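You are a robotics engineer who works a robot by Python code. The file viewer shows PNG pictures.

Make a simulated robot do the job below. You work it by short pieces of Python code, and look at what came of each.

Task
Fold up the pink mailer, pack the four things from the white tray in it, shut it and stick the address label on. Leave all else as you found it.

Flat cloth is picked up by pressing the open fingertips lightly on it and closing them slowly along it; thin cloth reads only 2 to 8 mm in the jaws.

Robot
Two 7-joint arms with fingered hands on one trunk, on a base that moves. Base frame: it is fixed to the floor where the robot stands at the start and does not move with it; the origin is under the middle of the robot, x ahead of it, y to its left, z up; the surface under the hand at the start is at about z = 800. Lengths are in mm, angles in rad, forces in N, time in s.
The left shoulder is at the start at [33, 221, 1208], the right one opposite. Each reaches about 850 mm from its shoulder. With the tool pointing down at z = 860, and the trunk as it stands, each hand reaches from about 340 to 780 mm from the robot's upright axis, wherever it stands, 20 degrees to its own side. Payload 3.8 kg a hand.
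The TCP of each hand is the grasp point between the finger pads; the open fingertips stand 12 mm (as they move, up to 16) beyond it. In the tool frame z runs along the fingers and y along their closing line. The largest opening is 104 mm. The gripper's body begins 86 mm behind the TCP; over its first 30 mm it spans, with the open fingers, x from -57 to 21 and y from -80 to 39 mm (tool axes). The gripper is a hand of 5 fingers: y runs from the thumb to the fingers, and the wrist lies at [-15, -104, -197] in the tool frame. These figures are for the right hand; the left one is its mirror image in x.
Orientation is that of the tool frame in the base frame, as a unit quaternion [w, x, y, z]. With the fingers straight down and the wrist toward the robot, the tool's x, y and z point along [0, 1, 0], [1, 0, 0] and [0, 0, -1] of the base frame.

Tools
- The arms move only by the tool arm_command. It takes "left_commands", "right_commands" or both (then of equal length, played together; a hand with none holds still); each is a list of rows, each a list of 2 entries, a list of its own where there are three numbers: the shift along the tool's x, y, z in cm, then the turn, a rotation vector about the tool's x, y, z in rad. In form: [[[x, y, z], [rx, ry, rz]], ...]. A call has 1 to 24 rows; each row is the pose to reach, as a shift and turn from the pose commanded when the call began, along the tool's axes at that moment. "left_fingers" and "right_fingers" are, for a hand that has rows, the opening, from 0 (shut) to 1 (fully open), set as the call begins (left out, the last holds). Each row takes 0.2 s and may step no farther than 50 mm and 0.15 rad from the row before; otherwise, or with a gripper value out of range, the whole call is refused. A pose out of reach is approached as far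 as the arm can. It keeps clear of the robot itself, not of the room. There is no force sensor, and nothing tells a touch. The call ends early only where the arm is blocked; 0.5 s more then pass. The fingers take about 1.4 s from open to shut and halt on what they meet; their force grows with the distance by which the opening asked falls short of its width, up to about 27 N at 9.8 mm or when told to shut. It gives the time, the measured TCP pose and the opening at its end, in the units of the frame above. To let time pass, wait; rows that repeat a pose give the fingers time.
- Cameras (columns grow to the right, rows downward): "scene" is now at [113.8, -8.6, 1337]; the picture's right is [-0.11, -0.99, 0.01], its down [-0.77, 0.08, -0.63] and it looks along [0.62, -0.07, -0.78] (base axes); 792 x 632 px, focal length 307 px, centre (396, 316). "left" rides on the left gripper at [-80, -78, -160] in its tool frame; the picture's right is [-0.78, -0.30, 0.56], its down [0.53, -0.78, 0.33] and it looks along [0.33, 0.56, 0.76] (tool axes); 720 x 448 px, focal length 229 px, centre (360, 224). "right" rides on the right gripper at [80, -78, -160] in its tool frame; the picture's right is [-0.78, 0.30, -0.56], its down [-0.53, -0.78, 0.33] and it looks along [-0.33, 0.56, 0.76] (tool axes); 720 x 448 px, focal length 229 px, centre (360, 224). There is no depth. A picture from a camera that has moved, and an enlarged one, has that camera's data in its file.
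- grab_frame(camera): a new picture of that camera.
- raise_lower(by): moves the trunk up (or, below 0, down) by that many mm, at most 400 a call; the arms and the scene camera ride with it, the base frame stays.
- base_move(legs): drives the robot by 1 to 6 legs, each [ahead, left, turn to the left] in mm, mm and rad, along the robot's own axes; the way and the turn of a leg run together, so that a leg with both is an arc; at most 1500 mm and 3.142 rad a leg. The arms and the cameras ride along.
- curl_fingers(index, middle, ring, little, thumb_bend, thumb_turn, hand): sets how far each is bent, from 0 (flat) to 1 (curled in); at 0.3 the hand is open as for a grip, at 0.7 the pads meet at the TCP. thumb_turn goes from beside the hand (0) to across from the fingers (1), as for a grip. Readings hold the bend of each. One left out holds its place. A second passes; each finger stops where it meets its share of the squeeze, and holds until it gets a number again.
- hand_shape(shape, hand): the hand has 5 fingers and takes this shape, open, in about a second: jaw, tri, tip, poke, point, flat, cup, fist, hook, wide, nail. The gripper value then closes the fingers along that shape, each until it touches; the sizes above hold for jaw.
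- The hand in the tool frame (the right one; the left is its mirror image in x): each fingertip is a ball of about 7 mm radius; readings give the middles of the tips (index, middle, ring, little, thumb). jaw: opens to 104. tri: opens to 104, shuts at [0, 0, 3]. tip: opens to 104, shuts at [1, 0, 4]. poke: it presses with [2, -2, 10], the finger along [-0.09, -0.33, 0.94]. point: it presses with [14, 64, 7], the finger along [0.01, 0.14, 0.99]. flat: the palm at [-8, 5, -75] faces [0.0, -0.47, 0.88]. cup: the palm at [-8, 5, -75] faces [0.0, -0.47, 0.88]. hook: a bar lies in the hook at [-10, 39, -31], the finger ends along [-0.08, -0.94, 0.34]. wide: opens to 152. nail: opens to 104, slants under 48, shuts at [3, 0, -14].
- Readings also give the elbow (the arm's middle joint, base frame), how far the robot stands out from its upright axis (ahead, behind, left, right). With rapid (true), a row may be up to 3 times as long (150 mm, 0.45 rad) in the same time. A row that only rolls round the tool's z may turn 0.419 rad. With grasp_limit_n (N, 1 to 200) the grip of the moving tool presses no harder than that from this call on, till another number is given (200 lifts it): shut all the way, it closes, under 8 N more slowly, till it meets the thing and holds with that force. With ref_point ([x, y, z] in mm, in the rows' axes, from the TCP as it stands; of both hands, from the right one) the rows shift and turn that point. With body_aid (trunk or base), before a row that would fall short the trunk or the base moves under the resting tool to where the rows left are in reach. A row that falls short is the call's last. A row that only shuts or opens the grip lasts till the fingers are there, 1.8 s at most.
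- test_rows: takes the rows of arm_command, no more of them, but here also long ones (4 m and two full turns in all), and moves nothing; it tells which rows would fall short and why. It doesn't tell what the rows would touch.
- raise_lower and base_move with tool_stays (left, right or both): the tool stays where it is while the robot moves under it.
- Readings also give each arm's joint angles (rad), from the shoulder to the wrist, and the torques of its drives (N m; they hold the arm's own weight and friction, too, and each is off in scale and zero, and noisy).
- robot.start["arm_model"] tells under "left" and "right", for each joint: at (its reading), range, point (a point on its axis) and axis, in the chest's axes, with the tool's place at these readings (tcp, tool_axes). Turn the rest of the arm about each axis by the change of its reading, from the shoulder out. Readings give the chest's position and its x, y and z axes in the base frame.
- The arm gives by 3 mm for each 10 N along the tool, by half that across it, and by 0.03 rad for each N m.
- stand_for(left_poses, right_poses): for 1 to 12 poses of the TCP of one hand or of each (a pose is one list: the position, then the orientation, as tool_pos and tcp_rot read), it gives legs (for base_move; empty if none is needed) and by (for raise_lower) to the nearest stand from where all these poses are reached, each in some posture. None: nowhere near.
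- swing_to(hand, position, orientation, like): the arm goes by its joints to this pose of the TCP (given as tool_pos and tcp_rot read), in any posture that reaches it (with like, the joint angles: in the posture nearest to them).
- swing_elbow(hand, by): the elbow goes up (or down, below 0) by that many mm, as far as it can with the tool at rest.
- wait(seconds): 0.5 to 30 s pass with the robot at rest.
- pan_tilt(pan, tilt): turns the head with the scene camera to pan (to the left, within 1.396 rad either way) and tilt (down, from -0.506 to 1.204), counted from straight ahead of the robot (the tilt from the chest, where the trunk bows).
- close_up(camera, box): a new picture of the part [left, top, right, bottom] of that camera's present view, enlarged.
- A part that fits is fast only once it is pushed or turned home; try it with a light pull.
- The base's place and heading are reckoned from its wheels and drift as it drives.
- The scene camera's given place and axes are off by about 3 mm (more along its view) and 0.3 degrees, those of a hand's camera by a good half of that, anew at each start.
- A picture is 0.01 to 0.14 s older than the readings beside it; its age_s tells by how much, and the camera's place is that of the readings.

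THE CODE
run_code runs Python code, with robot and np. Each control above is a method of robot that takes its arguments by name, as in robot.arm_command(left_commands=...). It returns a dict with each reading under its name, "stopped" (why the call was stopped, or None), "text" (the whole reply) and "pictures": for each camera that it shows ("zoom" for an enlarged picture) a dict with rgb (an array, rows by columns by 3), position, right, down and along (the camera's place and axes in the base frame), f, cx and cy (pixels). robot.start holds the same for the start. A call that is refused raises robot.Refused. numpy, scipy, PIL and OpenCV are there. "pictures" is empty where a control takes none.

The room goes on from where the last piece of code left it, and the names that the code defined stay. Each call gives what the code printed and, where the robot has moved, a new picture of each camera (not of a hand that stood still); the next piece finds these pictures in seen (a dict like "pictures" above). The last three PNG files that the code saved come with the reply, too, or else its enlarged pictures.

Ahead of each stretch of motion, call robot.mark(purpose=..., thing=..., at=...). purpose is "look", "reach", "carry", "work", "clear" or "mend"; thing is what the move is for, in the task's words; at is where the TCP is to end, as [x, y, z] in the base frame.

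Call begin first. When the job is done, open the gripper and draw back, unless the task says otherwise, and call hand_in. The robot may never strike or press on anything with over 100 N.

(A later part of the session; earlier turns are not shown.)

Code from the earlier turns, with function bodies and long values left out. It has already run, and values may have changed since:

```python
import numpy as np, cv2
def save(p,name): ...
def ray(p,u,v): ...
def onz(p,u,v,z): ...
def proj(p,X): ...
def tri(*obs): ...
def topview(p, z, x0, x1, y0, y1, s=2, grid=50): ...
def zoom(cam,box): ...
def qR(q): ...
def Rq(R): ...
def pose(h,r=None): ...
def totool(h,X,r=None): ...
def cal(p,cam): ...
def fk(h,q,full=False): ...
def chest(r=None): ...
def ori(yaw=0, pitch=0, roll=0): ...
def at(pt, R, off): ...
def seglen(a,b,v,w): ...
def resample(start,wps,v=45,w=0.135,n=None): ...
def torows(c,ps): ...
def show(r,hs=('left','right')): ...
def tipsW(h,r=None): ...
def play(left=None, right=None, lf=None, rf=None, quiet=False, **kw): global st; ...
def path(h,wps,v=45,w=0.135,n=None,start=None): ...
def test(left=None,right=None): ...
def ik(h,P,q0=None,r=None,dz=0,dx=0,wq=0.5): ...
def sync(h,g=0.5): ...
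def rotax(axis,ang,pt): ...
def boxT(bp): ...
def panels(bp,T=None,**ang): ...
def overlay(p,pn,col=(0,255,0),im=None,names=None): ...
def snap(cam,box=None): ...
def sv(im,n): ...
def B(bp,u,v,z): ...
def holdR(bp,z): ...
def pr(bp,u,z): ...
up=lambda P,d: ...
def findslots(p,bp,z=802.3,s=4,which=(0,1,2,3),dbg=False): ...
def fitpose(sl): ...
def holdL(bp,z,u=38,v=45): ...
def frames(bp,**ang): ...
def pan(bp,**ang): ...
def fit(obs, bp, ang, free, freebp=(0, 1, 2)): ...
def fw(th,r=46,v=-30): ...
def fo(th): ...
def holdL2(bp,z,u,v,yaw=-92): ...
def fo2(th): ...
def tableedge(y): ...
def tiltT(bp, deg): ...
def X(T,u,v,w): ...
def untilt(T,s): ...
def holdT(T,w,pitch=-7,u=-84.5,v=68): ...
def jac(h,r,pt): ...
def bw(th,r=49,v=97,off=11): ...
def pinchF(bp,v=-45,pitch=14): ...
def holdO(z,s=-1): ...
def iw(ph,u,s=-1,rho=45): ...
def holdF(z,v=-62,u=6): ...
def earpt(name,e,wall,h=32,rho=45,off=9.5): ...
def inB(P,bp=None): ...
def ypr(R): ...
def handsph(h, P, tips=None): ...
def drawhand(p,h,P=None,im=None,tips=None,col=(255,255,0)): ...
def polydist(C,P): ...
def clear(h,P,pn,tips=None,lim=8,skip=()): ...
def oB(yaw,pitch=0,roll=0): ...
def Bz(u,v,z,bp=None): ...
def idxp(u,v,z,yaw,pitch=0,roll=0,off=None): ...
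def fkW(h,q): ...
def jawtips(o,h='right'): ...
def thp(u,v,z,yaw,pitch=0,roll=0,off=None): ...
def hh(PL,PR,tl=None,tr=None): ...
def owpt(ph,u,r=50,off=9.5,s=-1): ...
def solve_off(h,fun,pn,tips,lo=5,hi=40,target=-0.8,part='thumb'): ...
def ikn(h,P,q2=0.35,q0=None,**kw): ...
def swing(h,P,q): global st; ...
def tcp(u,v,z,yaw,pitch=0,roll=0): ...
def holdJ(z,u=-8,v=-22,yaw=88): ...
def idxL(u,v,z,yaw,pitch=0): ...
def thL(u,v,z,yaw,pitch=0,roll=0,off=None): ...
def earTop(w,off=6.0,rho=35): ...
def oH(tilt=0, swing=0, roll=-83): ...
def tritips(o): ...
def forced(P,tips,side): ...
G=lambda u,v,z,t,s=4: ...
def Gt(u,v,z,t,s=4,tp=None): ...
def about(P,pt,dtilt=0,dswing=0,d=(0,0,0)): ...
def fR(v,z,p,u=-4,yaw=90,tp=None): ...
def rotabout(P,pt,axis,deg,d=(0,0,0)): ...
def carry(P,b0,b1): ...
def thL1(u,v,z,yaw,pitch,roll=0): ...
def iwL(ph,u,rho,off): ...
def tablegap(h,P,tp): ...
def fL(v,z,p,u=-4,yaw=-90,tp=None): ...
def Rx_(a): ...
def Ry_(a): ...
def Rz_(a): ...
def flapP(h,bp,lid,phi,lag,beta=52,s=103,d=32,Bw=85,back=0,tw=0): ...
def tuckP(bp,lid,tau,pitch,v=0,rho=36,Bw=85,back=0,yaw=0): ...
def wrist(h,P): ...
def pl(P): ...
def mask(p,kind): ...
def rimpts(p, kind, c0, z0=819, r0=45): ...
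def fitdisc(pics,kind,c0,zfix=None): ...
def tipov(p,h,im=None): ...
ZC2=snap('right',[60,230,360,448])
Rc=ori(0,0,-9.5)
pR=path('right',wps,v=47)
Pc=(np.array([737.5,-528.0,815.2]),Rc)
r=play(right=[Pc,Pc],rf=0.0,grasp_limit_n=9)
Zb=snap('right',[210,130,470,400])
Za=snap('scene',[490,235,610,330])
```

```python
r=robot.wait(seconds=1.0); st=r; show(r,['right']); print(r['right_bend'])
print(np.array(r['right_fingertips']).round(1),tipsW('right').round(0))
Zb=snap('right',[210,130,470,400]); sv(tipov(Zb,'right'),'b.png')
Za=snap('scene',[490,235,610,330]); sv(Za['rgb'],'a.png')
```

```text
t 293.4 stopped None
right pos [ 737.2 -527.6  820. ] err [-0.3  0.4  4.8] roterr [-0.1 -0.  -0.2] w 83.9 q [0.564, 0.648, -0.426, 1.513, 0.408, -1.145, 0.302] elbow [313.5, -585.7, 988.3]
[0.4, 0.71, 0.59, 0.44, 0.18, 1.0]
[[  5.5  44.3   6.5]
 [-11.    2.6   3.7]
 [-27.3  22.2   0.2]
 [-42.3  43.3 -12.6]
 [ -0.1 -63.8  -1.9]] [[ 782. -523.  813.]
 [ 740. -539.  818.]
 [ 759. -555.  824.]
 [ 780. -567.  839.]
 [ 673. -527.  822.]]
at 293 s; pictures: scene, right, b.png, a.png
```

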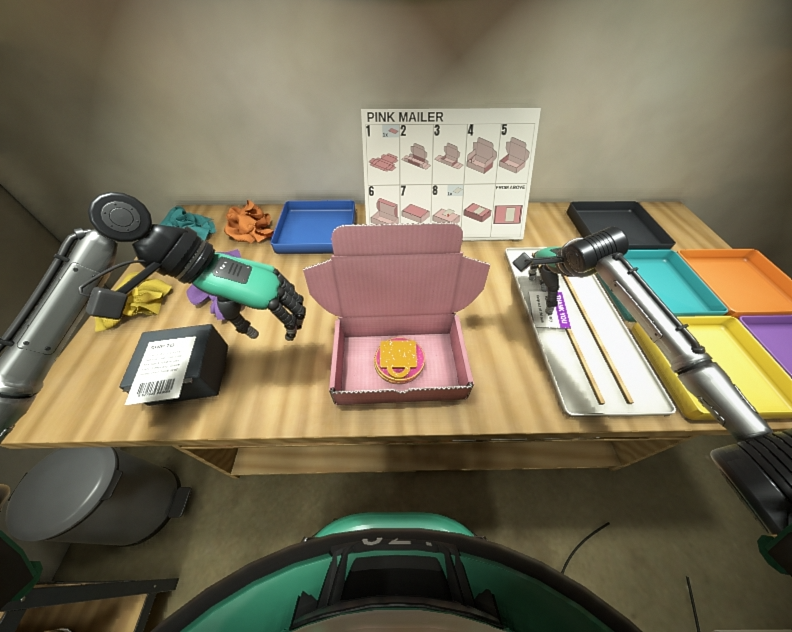

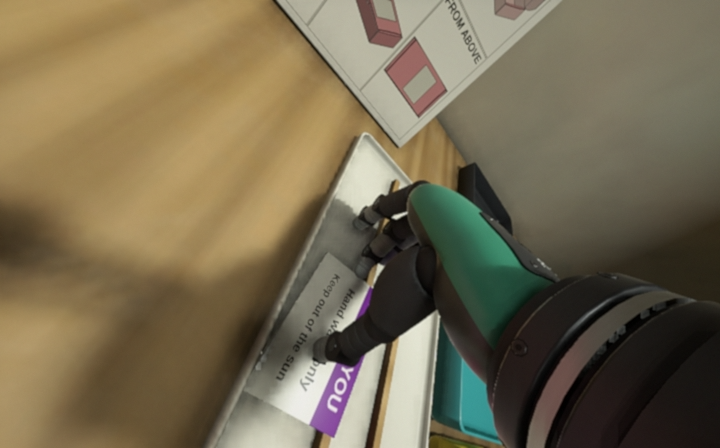

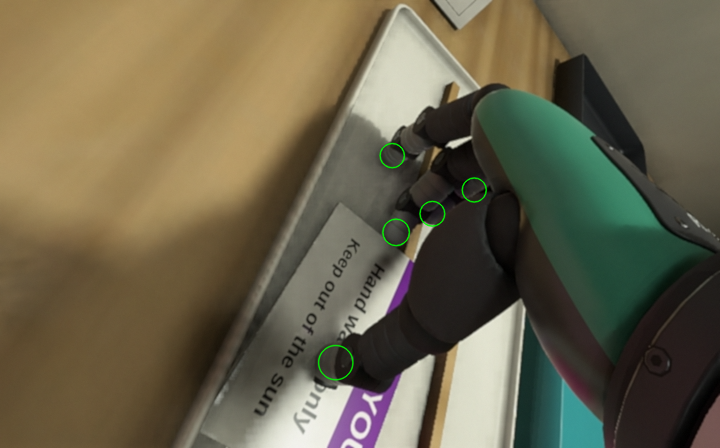

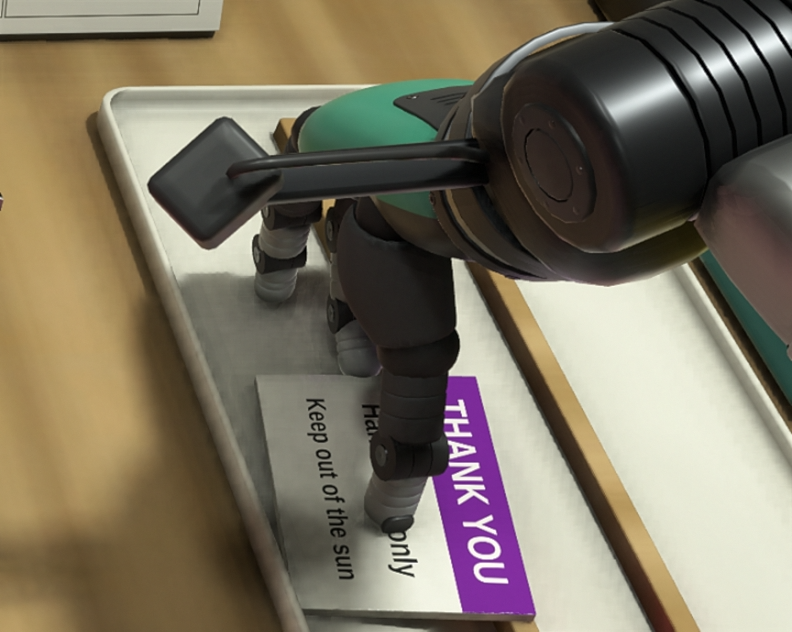

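```python
Ph=(np.array([690.0,-526.0,843.0]),Rc)
robot.mark(purpose='mend',thing='thank-you card',at=[float(x) for x in Ph[0]])
r=play(right=[up(Pc,20),(Pc[0]+[-20,1,27],Rc),Ph,Ph,Ph],rf=0.76,grasp_limit_n=12)
print(np.array(r['right_fingertips']).round(1),r['right_bend'])
Zb=snap('right',[210,130,470,400]); sv(tipov(Zb,'right'),'b.png')
Za=snap('scene',[500,255,620,350]); sv(Za['rgb'],'a.png')
sv(topview(Zb,814,590,800,-640,-460,s=3),'c.png')
```

```text
t 294.6 stopped None
right pos [ 688.8 -527.1  845.3] err [-1.2 -1.1  2.3] roterr [-0.1 -0.2 -0.2] w 115.7 q [0.414, 0.759, -0.347, 1.778, 0.436, -1.239, 0.377] elbow [276.8, -615.9, 993.8]
[[  6.   65.1   0.2]
 [-11.   64.9   0.7]
 [-27.7  65.1  -3.3]
 [-43.3  62.9 -23. ]
 [  0.5 -65.2  -2.7]] [0.27, 0.27, 0.26, 0.22, 0.14, 0.97]
at 295 s; pictures: scene, right, b.png, a.png, c.png
```

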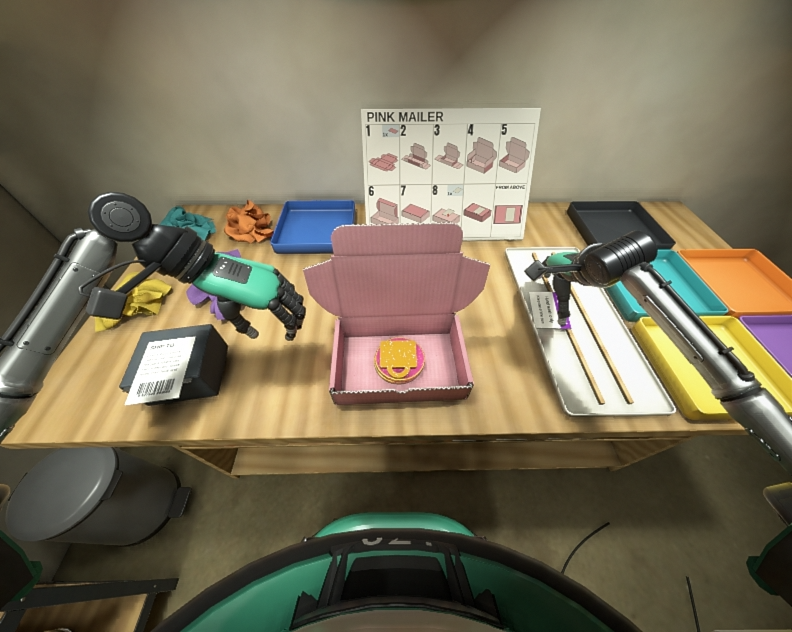

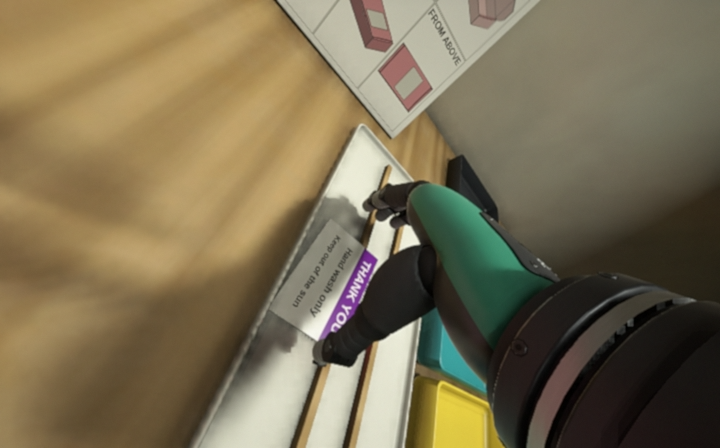

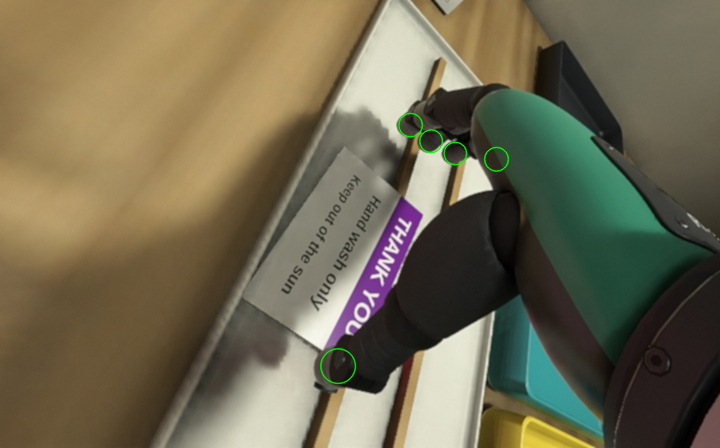

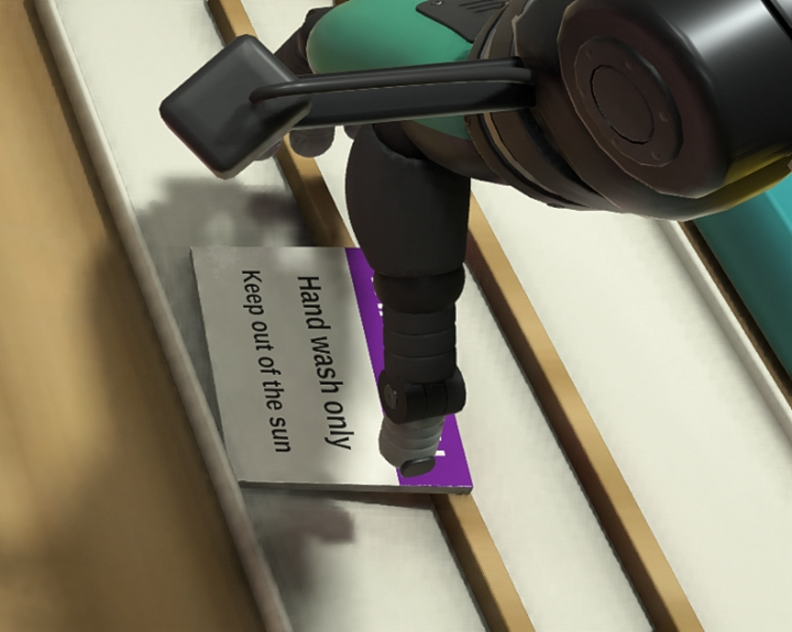

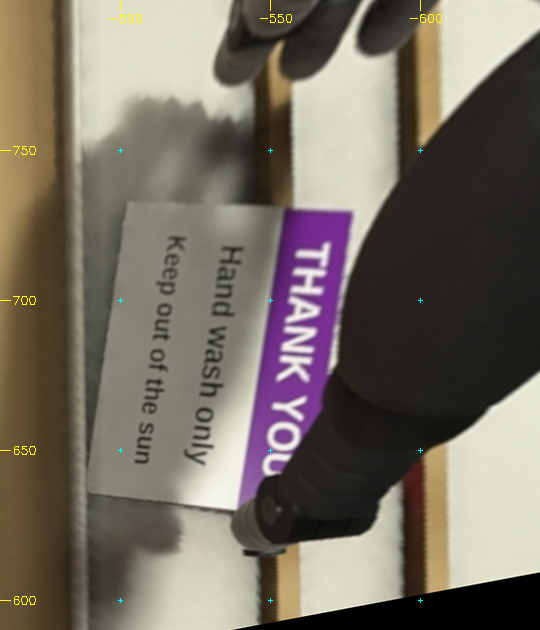

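```python
C={}
for n,o in [('FL',[(Zb,345,147),(Za,191,248)]),('NL',[(Zb,244,298),(Za,237,481)]),('pf',[(Zb,402,197),(Za,346,248)])]:
    print(n,tri(*o))
C['FL']=onz(Zb,345,147,810); C['NL']=onz(Zb,244,298,809); C['FR']=onz(Zb,423,214,822.5); C['pf']=onz(Zb,402,197,819); C['pn']=onz(Zb,324,349,818)
print({k:v.round(1) for k,v in C.items()}, onz(Za,472,486,821.5))
print('rail left top edge',onz(Zb,406,191,813),onz(Zb,318,447,813))
```

```text
FL (array([ 737.36857516, -504.96775913,  808.06921386]), [0.9, 0.9])
NL (array([ 636.59679777, -490.48851055,  811.16207838]), [0.6, 0.6])
pf (array([ 721.95842292, -545.73986852,  825.70588153]), [0.6, 0.6])
{'FL': array([ 735.6, -504.9,  810. ]), 'NL': array([ 636.8, -492. ,  809. ]), 'FR': array([ 724.4, -569.6,  822.5]), 'pf': array([ 726.9, -551.6,  819. ]), 'pn': array([ 630.4, -536.5,  818. ])} [ 627.20773198 -554.77425287  821.5       ]
rail left top edge [ 736.83447174 -557.82135216  813.        ] [ 593.71762862 -555.46591742  813.        ]
at 295 s; pictures: none, as the robot has not moved
```

```python
Rc=ori(-3,0,-10)
Pc=(np.array([682.2,-526.8,816.7]),Rc)
r=play(right=path('right',[Pc],n=4),rf=0.72)
print(np.array(r['right_fingertips']).round(1),tipsW('right').round(0))
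Zb=snap('right',[230,150,470,400]); sv(tipov(Zb,'right'),'b.png')
Za=snap('scene',[500,255,620,350]); sv(Za['rgb'],'a.png')
```

```text
t 295.9 stopped None
right pos [ 680.7 -527.   819.2] err [-1.5 -0.2  2.5] roterr [ 0.1 -0.1 -0.2] w 110.2 q [0.367, 0.737, -0.361, 1.765, 0.358, -1.215, 0.445] elbow [266.7, -609.7, 983.6]
[[  5.9  62.2   1.5]
 [-11.5  62.3   2.2]
 [-26.6  62.5  -1.6]
 [-42.8  60.2 -21.2]
 [ -0.3 -61.8  -0.2]] [[ 743. -525.  817.]
 [ 742. -542.  819.]
 [ 742. -556.  825.]
 [ 739. -569.  848.]
 [ 619. -524.  819.]]
at 296 s; pictures: scene, right, b.png, a.png
```

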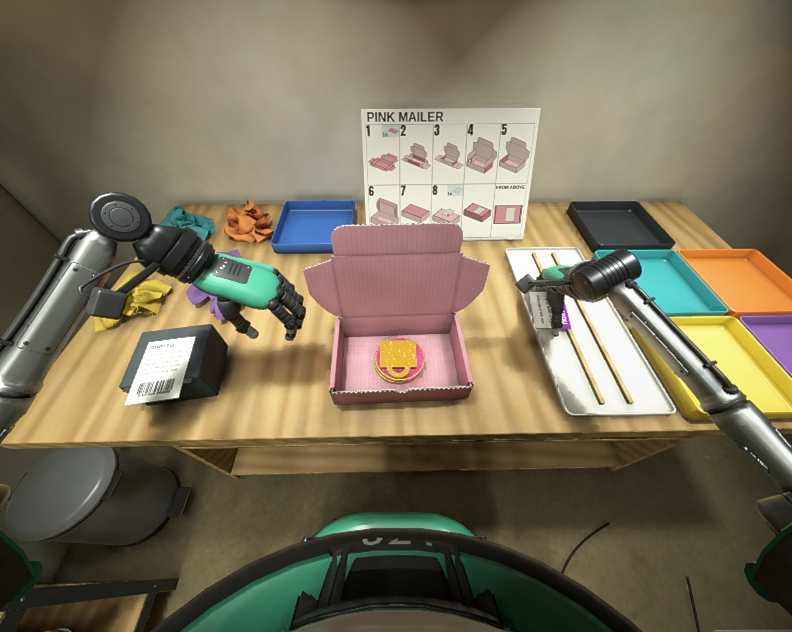

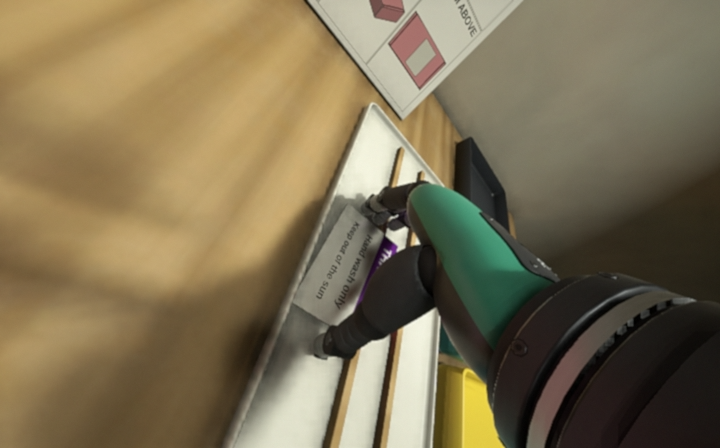

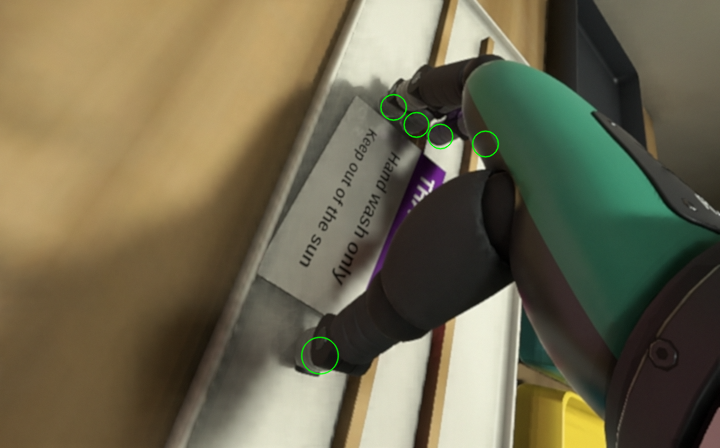

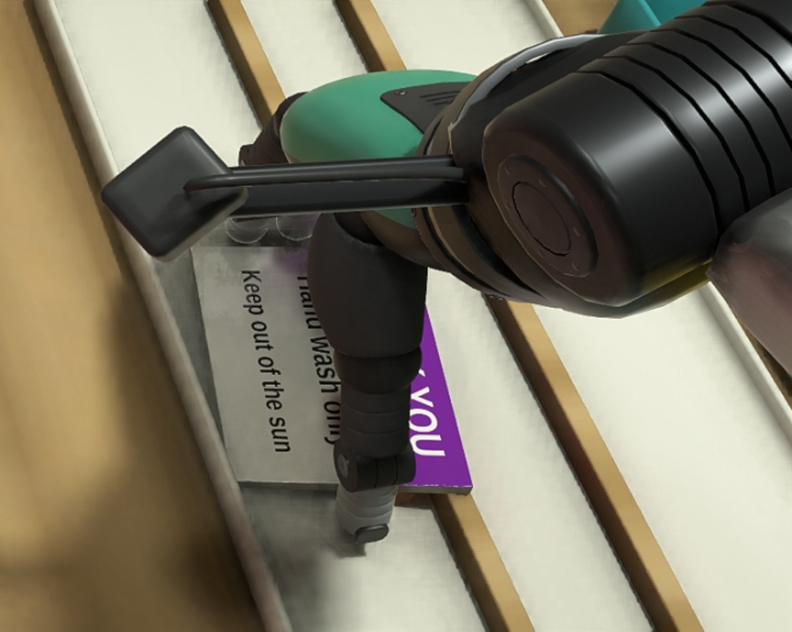

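```python
Pc=(np.array([682.2,-526.8,815.4]),ori(-3,1,-10))
r=play(right=[Pc,Pc,Pc],rf=0.6,grasp_limit_n=12)
print(np.array(r['right_fingertips']).round(1),tipsW('right').round(0))
Zb=snap('right',[230,150,470,400]); sv(tipov(Zb,'right'),'b.png')
Za=snap('scene',[500,255,620,350]); sv(Za['rgb'],'a.png')
```

```text
t 296.9 stopped None
right pos [ 679.6 -527.4  818. ] err [-2.6 -0.6  2.6] roterr [0.  0.  0.1] w 95.7 q [0.353, 0.742, -0.356, 1.773, 0.354, -1.194, 0.445] elbow [260.9, -612.5, 982.4]
[[  6.6  54.1   4.3]
 [-11.3  56.4   4.3]
 [-27.   52.2   0.1]
 [-43.1  50.9 -15.3]
 [ -0.3 -56.1   3. ]] [[ 734. -524.  814.]
 [ 735. -542.  817.]
 [ 730. -556.  823.]
 [ 728. -570.  841.]
 [ 624. -526.  814.]]
at 297 s; pictures: scene, right, b.png, a.png
```

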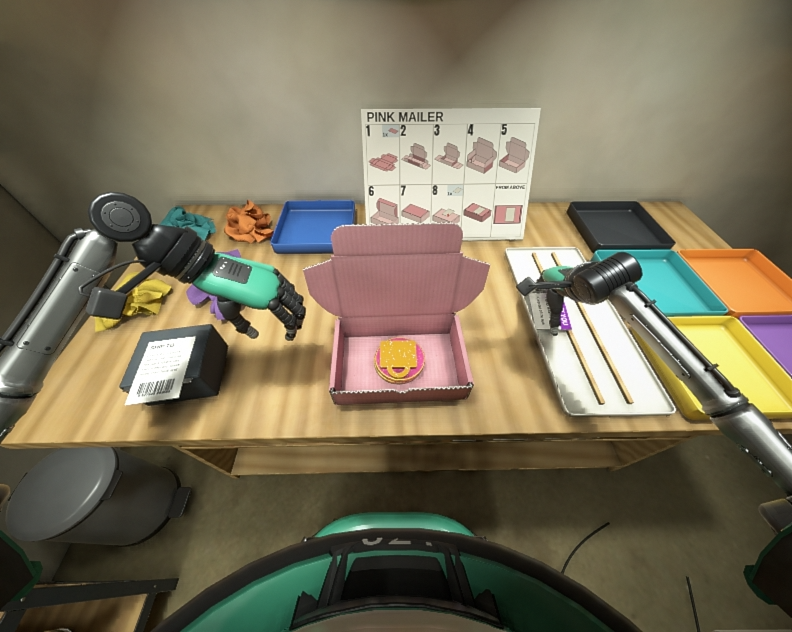

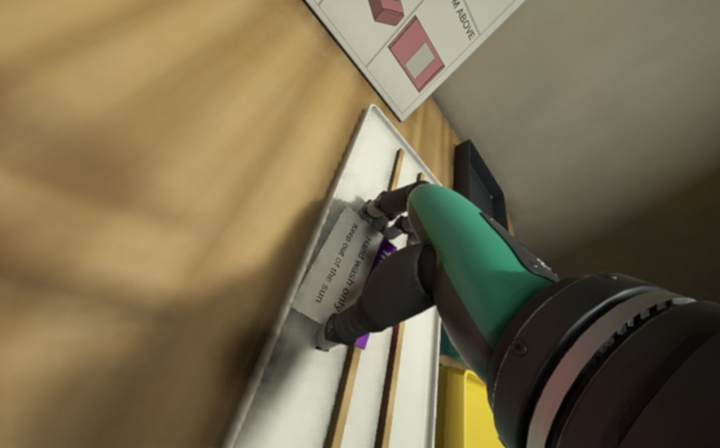

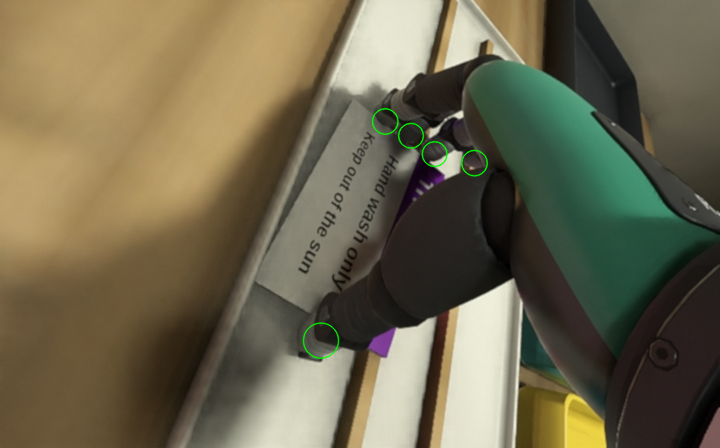

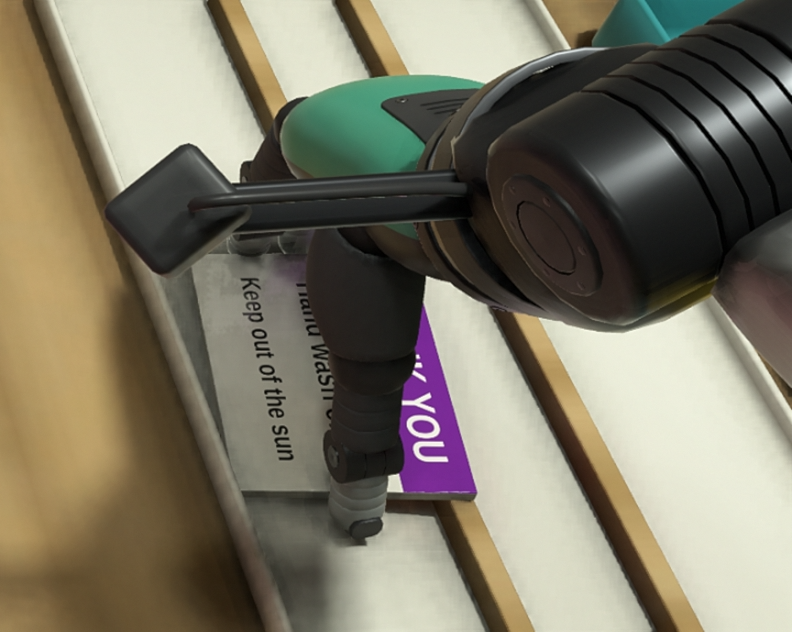

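```python
Pd=tcp(4,0,30,95,0)
robot.mark(purpose='carry',thing='thank-you card',at=[float(x) for x in Pd[0]])
r=play(right=[(Pc[0]+[0,-1,5],Pc[1]),(Pc[0]+[0,-2,13],Pc[1]),(Pc[0]+[-2,-2,28],ori(-1,1,-7))])
print(np.array(r['right_fingertips']).round(1),tipsW('right').round(0))
Zb=snap('right',[230,150,470,400]); sv(tipov(Zb,'right'),'b.png')
Za=snap('scene',[500,255,620,350]); sv(Za['rgb'],'a.png')
```

```text
t 298.0 stopped None
right pos [ 678.1 -530.1  845.1] err [-2.1 -1.3  1.7] roterr [ 0.2 -0.2 -0.1] w 89.7 q [0.347, 0.785, -0.293, 1.819, 0.476, -1.206, 0.398] elbow [262.8, -622.0, 993.6]
[[  6.5  42.2   6. ]
 [-11.1  50.6   4.3]
 [-26.8  51.1   0.1]
 [-42.6  52.1 -15.9]
 [  0.  -36.6   5.1]] [[ 721. -525.  839.]
 [ 729. -542.  843.]
 [ 729. -558.  849.]
 [ 729. -571.  867.]
 [ 642. -530.  839.]]
at 298 s; pictures: scene, right, b.png, a.png
```

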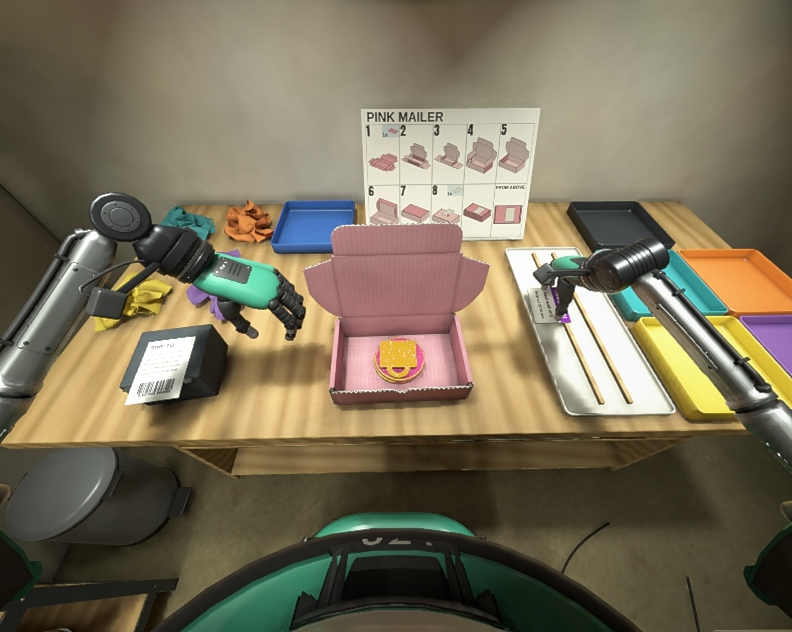

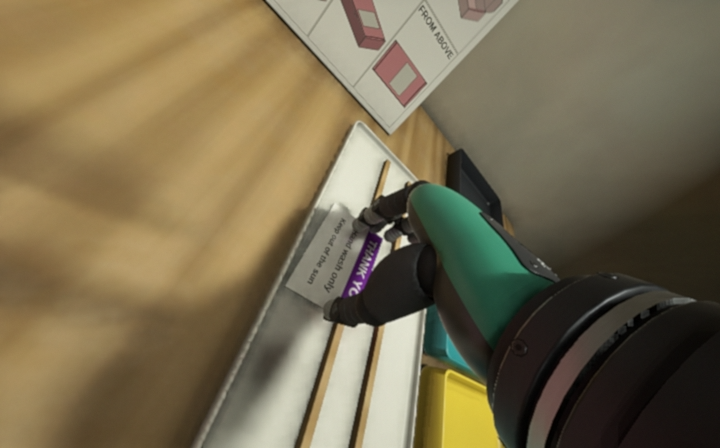

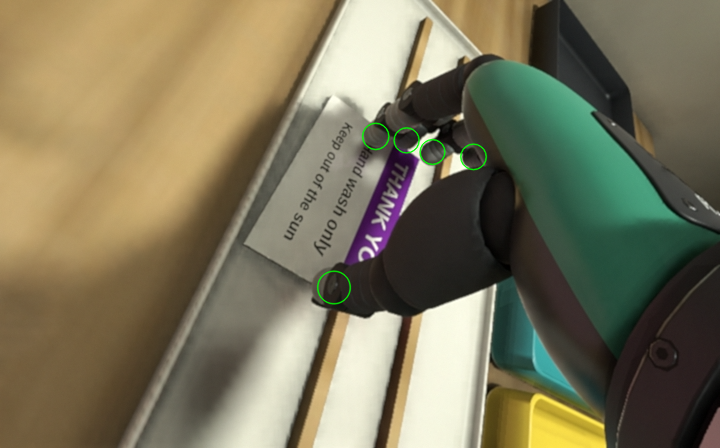

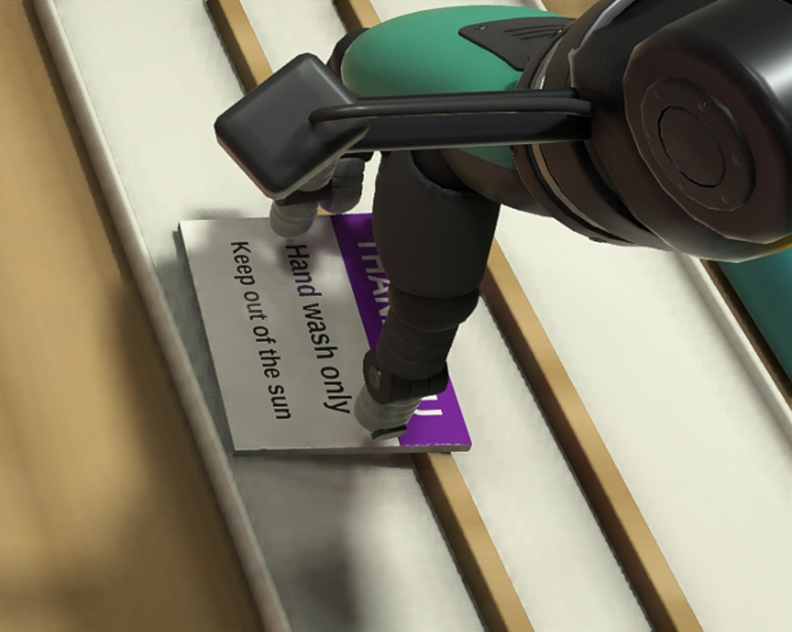

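```python
robot.mark(purpose='mend',thing='thank-you card',at=[692,-528,816])
r=robot.hand_shape(shape='tri',hand='right'); st=r
print(np.array(r['right_fingertips']).round(1),r['right_gripper_width'],r['right_bend'])
for n,o in [('FL',[(Zb,335,96),(Za,179,221)]),('NL',[(Zb,244,244),(Za,233,450)])]: print(n,tri(*o))
Zb=snap('right',[230,150,470,400]); sv(tipov(Zb,'right'),'b.png')
Za=snap('scene',[500,255,620,350]); sv(Za['rgb'],'a.png')
sv(topview(Zb,814,590,800,-640,-460,s=3),'c.png')
```

```text
[[  9.3  59.5   3.1]
 [ -8.2  60.2   3.9]
 [-25.1  -7.2 -53.2]
 [-37.2  -8.8 -57.1]
 [  0.1 -60.2   1. ]] 101.0 [0.31, 0.3, 0.94, 0.92, 0.33, 0.97]
FL (array([ 762.4278319 , -512.56885975,  794.26390366]), [1.1, 1.1])
NL (array([ 648.543584  , -494.10521861,  810.7310654 ]), [1.3, 1.3])
at 299 s; pictures: scene, right, b.png, a.png, c.png
```

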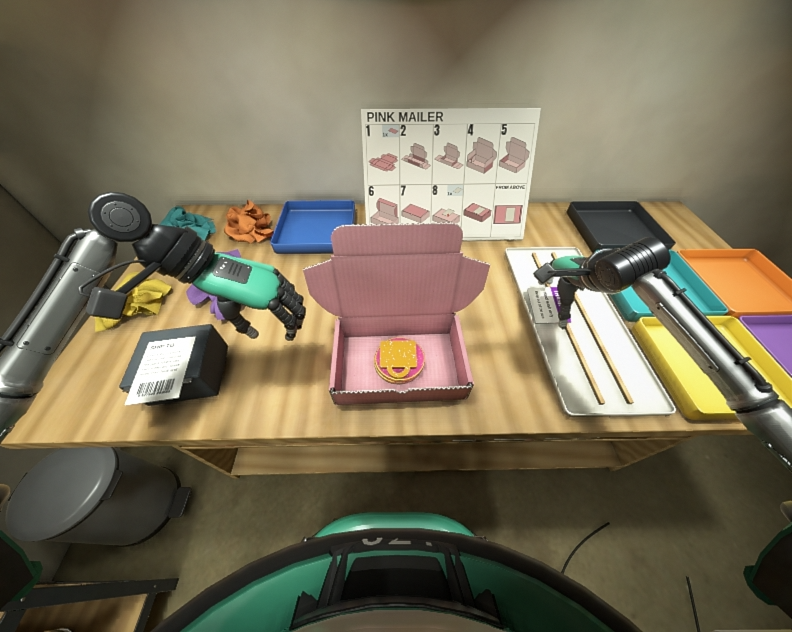

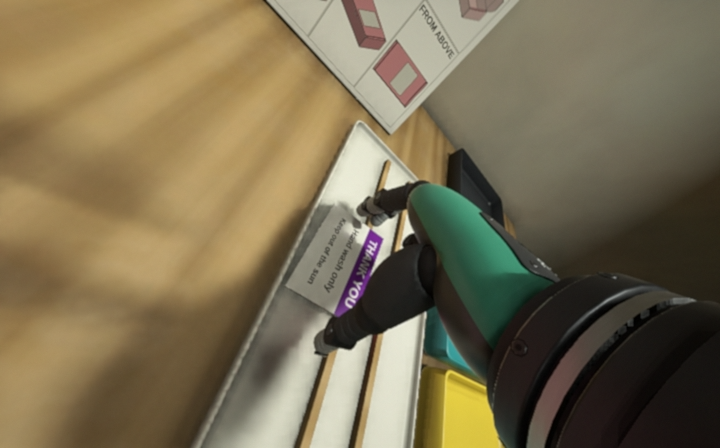

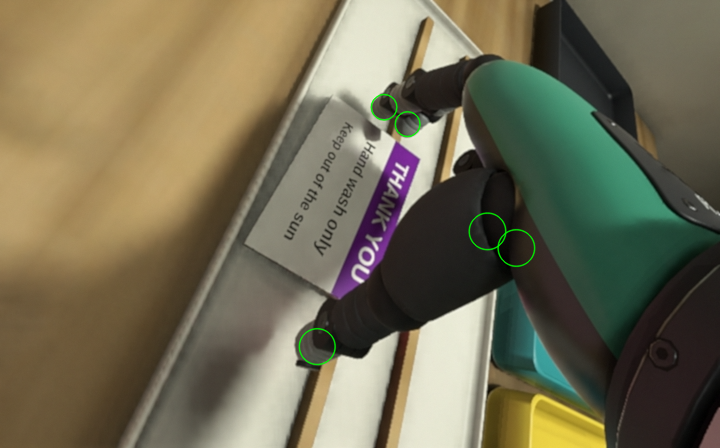

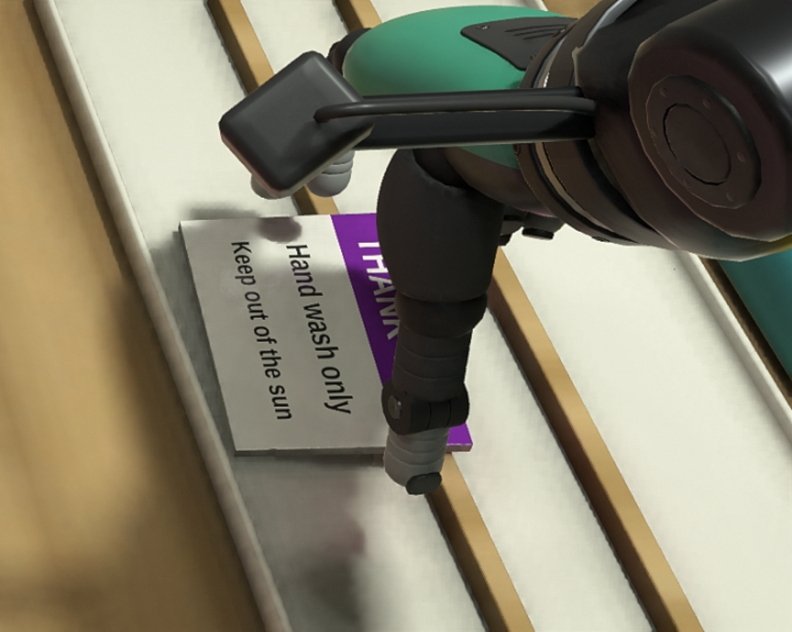

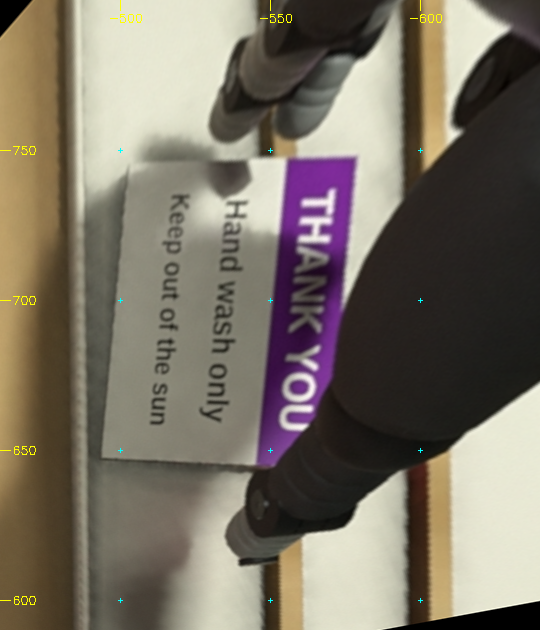

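```python
C={'FL':onz(Zb,335,96,809),'NL':onz(Zb,244,244,809),'FR':onz(Zb,421,160,822),'pf':onz(Zb,395,141,818.3),'pn':onz(Zb,331,294,818)}
print({k:v.round(1) for k,v in C.items()})
xf=np.interp(533,[-C['FL'][1],-C['pf'][1]],[C['FL'][0],C['pf'][0]]); xn=np.interp(532,[-C['NL'][1],-C['pn'][1]],[C['NL'][0],C['pn'][0]]); print(xf,xn)
Pc=(np.array([(xf+xn)/2+1.9,-532.2,814.8]),ori(-2,0.6,0))
r=play(right=path('right',[up(Pc,20)],n=2)+[up(Pc,9),Pc])
print(np.array(r['right_fingertips']).round(1),tipsW('right').round(1))
Zb=snap('right',[230,150,470,400]); sv(tipov(Zb,'right'),'b.png')
Za=snap('scene',[500,255,620,350]); sv(Za['rgb'],'a.png')
```

```text
{'FL': array([ 749.4, -506.4,  809. ]), 'NL': array([ 648.7, -495.5,  809. ]), 'FR': array([ 741.2, -573. ,  822. ]), 'pf': array([ 743.3, -551.8,  818.3]), 'pn': array([ 644.1, -542.8,  818. ])}
745.8068216275336 645.1578765680018
t 300.2 stopped None
right pos [ 696.6 -533.1  815.9] err [-0.8 -0.9  1.1] roterr [ 0.2 -0.1 -0.3] w 101.0 q [0.365, 0.737, -0.276, 1.665, 0.571, -1.094, 0.346] elbow [266.6, -611.4, 985.5]
[[  9.3  59.5   3.1]
 [ -8.2  60.2   3.9]
 [-25.3  -7.1 -55.1]
 [-37.   -8.  -61.5]
 [  0.1 -60.2   1. ]] [[ 756.5 -526.2  813.5]
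 [ 756.5 -543.7  812.7]
 [ 687.9 -558.2  870.8]
 [ 686.4 -569.9  877.2]
 [ 636.5 -530.6  814.2]]
at 300 s; pictures: scene, right, b.png, a.png
```

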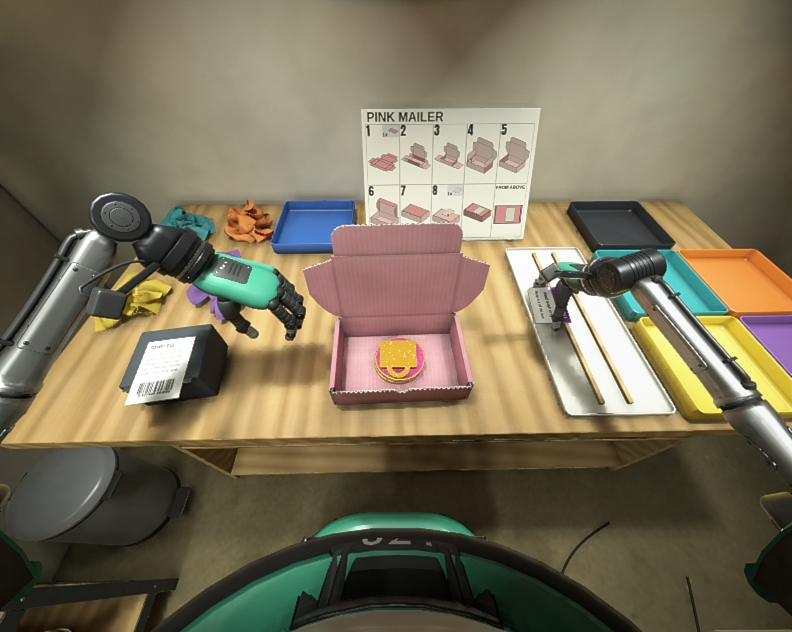

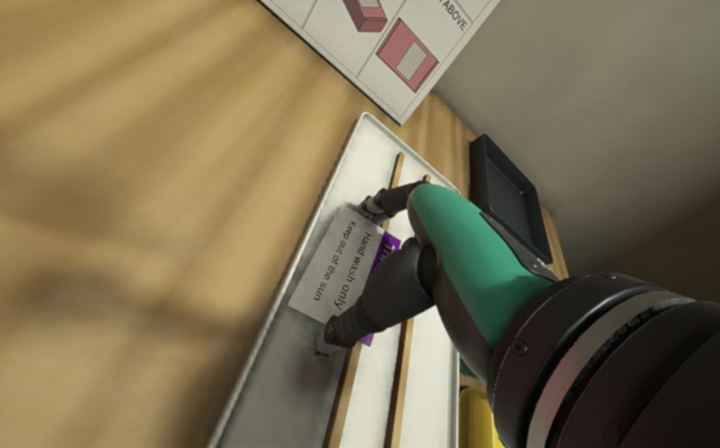

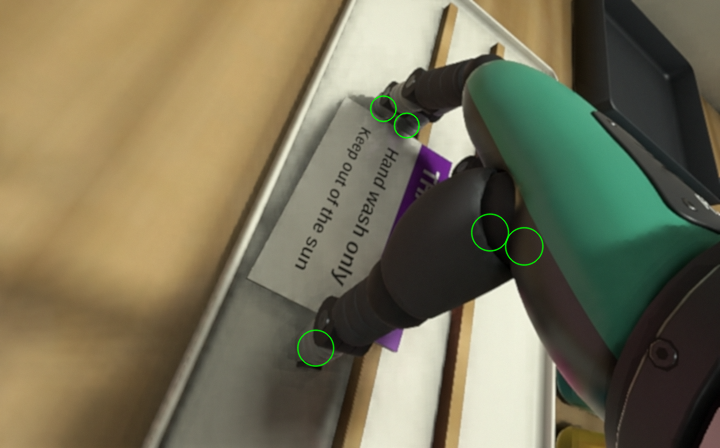

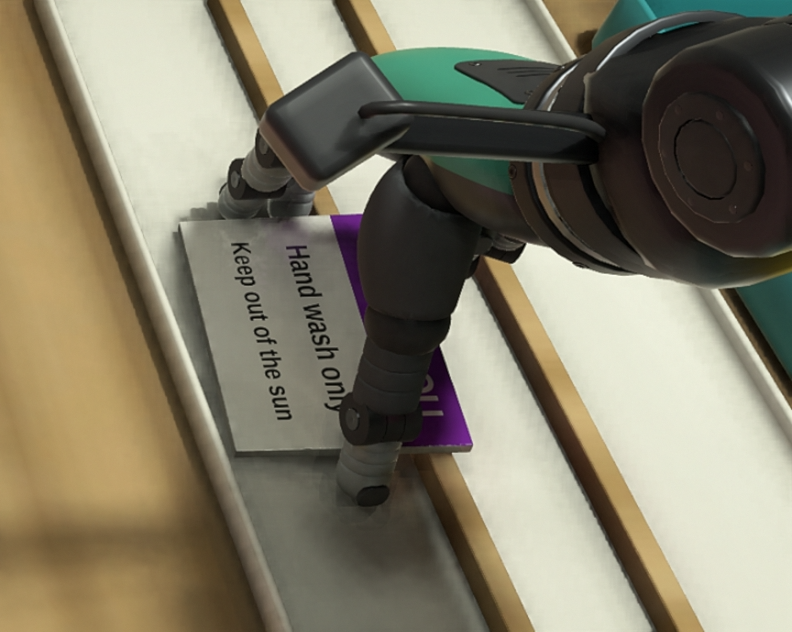

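```python
r=play(right=[Pc,Pc],rf=0.85,grasp_limit_n=12)
print(np.array(r['right_fingertips']).round(1),tipsW('right').round(1))
Zb=snap('right',[230,150,470,400]); sv(tipov(Zb,'right'),'b.png')
Za=snap('scene',[500,255,620,350]); sv(Za['rgb'],'a.png')
```

```text
t 301.5 stopped None
right pos [ 695.9 -532.5  816.9] err [-1.5 -0.3  2.1] roterr [ 0.1  0.  -0.3] w 93.2 q [0.367, 0.737, -0.276, 1.667, 0.571, -1.098, 0.346] elbow [266.6, -611.4, 985.5]
[[  9.4  54.5   3.9]
 [ -9.   54.4   3.6]
 [-25.4  -6.7 -61.9]
 [-36.   -6.7 -68. ]
 [  0.3 -56.8   1.8]] [[ 750.8 -525.3  813.6]
 [ 749.9 -543.6  813.8]
 [ 687.6 -557.7  878.7]
 [ 687.1 -568.3  884.8]
 [ 639.2 -529.9  814.5]]
at 301 s; pictures: scene, right, b.png, a.png
```

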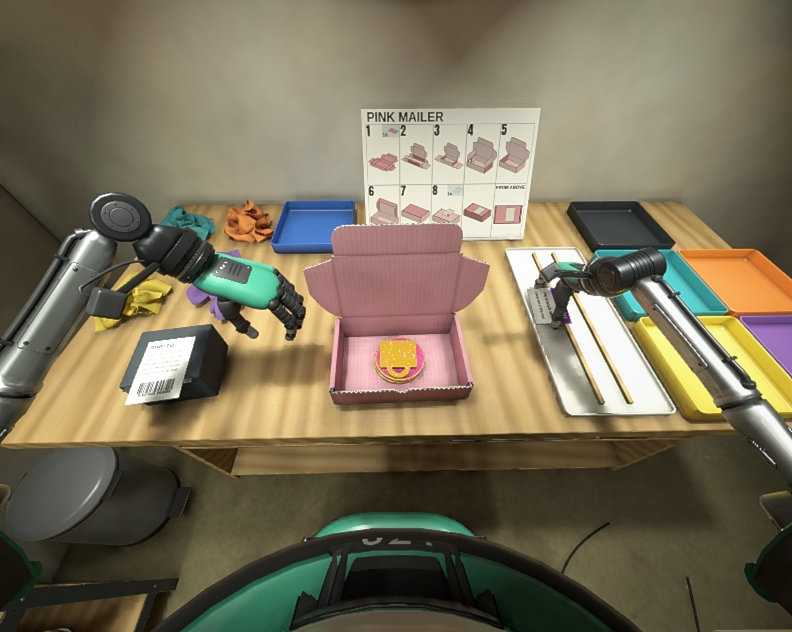

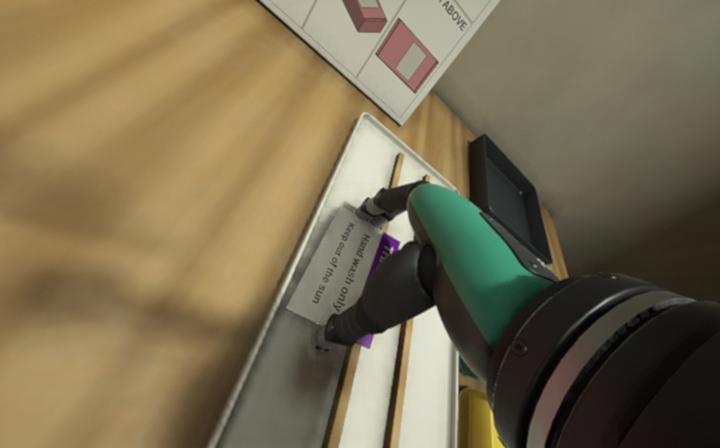

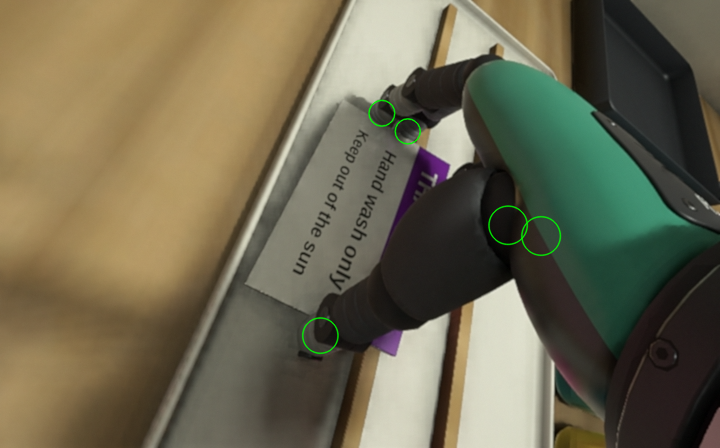

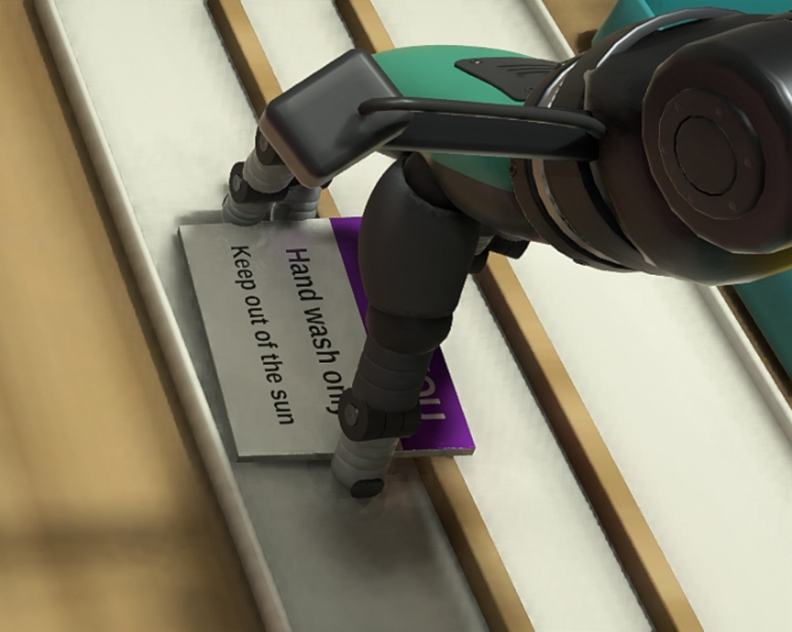

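```python
Pd=tcp(4,0,30,95,0)
robot.mark(purpose='carry',thing='thank-you card',at=[float(x) for x in Pd[0]])
r=play(right=[up(Pc,-3.5)])
print(np.array(r['right_fingertips']).round(1),tipsW('right').round(1))
r=play(right=[up(Pc,1),up(Pc,6),up(Pc,13),up(Pc,22)])
print(np.array(r['right_fingertips']).round(1),tipsW('right').round(1))
Zb=snap('right',[230,150,470,400]); sv(tipov(Zb,'right'),'b.png')
Za=snap('scene',[500,255,620,350]); sv(Za['rgb'],'a.png')
```

```text
t 301.9 stopped None
right pos [ 696.4 -532.5  816.1] err [-1.  -0.3  4.8] roterr [ 0.1 -0.1 -0.3] w 92.6 q [0.367, 0.735, -0.278, 1.663, 0.569, -1.093, 0.346] elbow [266.6, -611.4, 985.5]
[[  9.3  53.2   3.3]
 [ -9.3  52.2   3.8]
 [-25.2  -6.5 -63.6]
 [-37.   -5.4 -69.2]
 [  0.3 -56.8   1.8]] [[ 750.  -525.3  813.5]
 [ 748.2 -543.9  812.9]
 [ 688.1 -557.5  879.6]
 [ 688.7 -569.3  885.2]
 [ 639.7 -529.9  813.6]]
t 303.1 stopped None
right pos [ 696.6 -533.4  837.9] err [-0.8 -1.2  1.1] roterr [ 0.2 -0.1 -0.3] w 92.6 q [0.384, 0.752, -0.262, 1.705, 0.59, -1.147, 0.353] elbow [271.5, -615.9, 992.3]
[[  9.3  53.2   3.3]
 [ -9.3  52.2   3.8]
 [-25.4  -4.6 -65.2]
 [-36.9  -5.8 -69.1]
 [  0.3 -56.8   1.8]] [[ 750.2 -526.2  835.2]
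 [ 748.4 -544.8  834.7]
 [ 690.3 -558.8  903. ]
 [ 688.6 -570.2  906.8]
 [ 639.9 -530.8  835.5]]
at 303 s; pictures: scene, right, b.png, a.png
```

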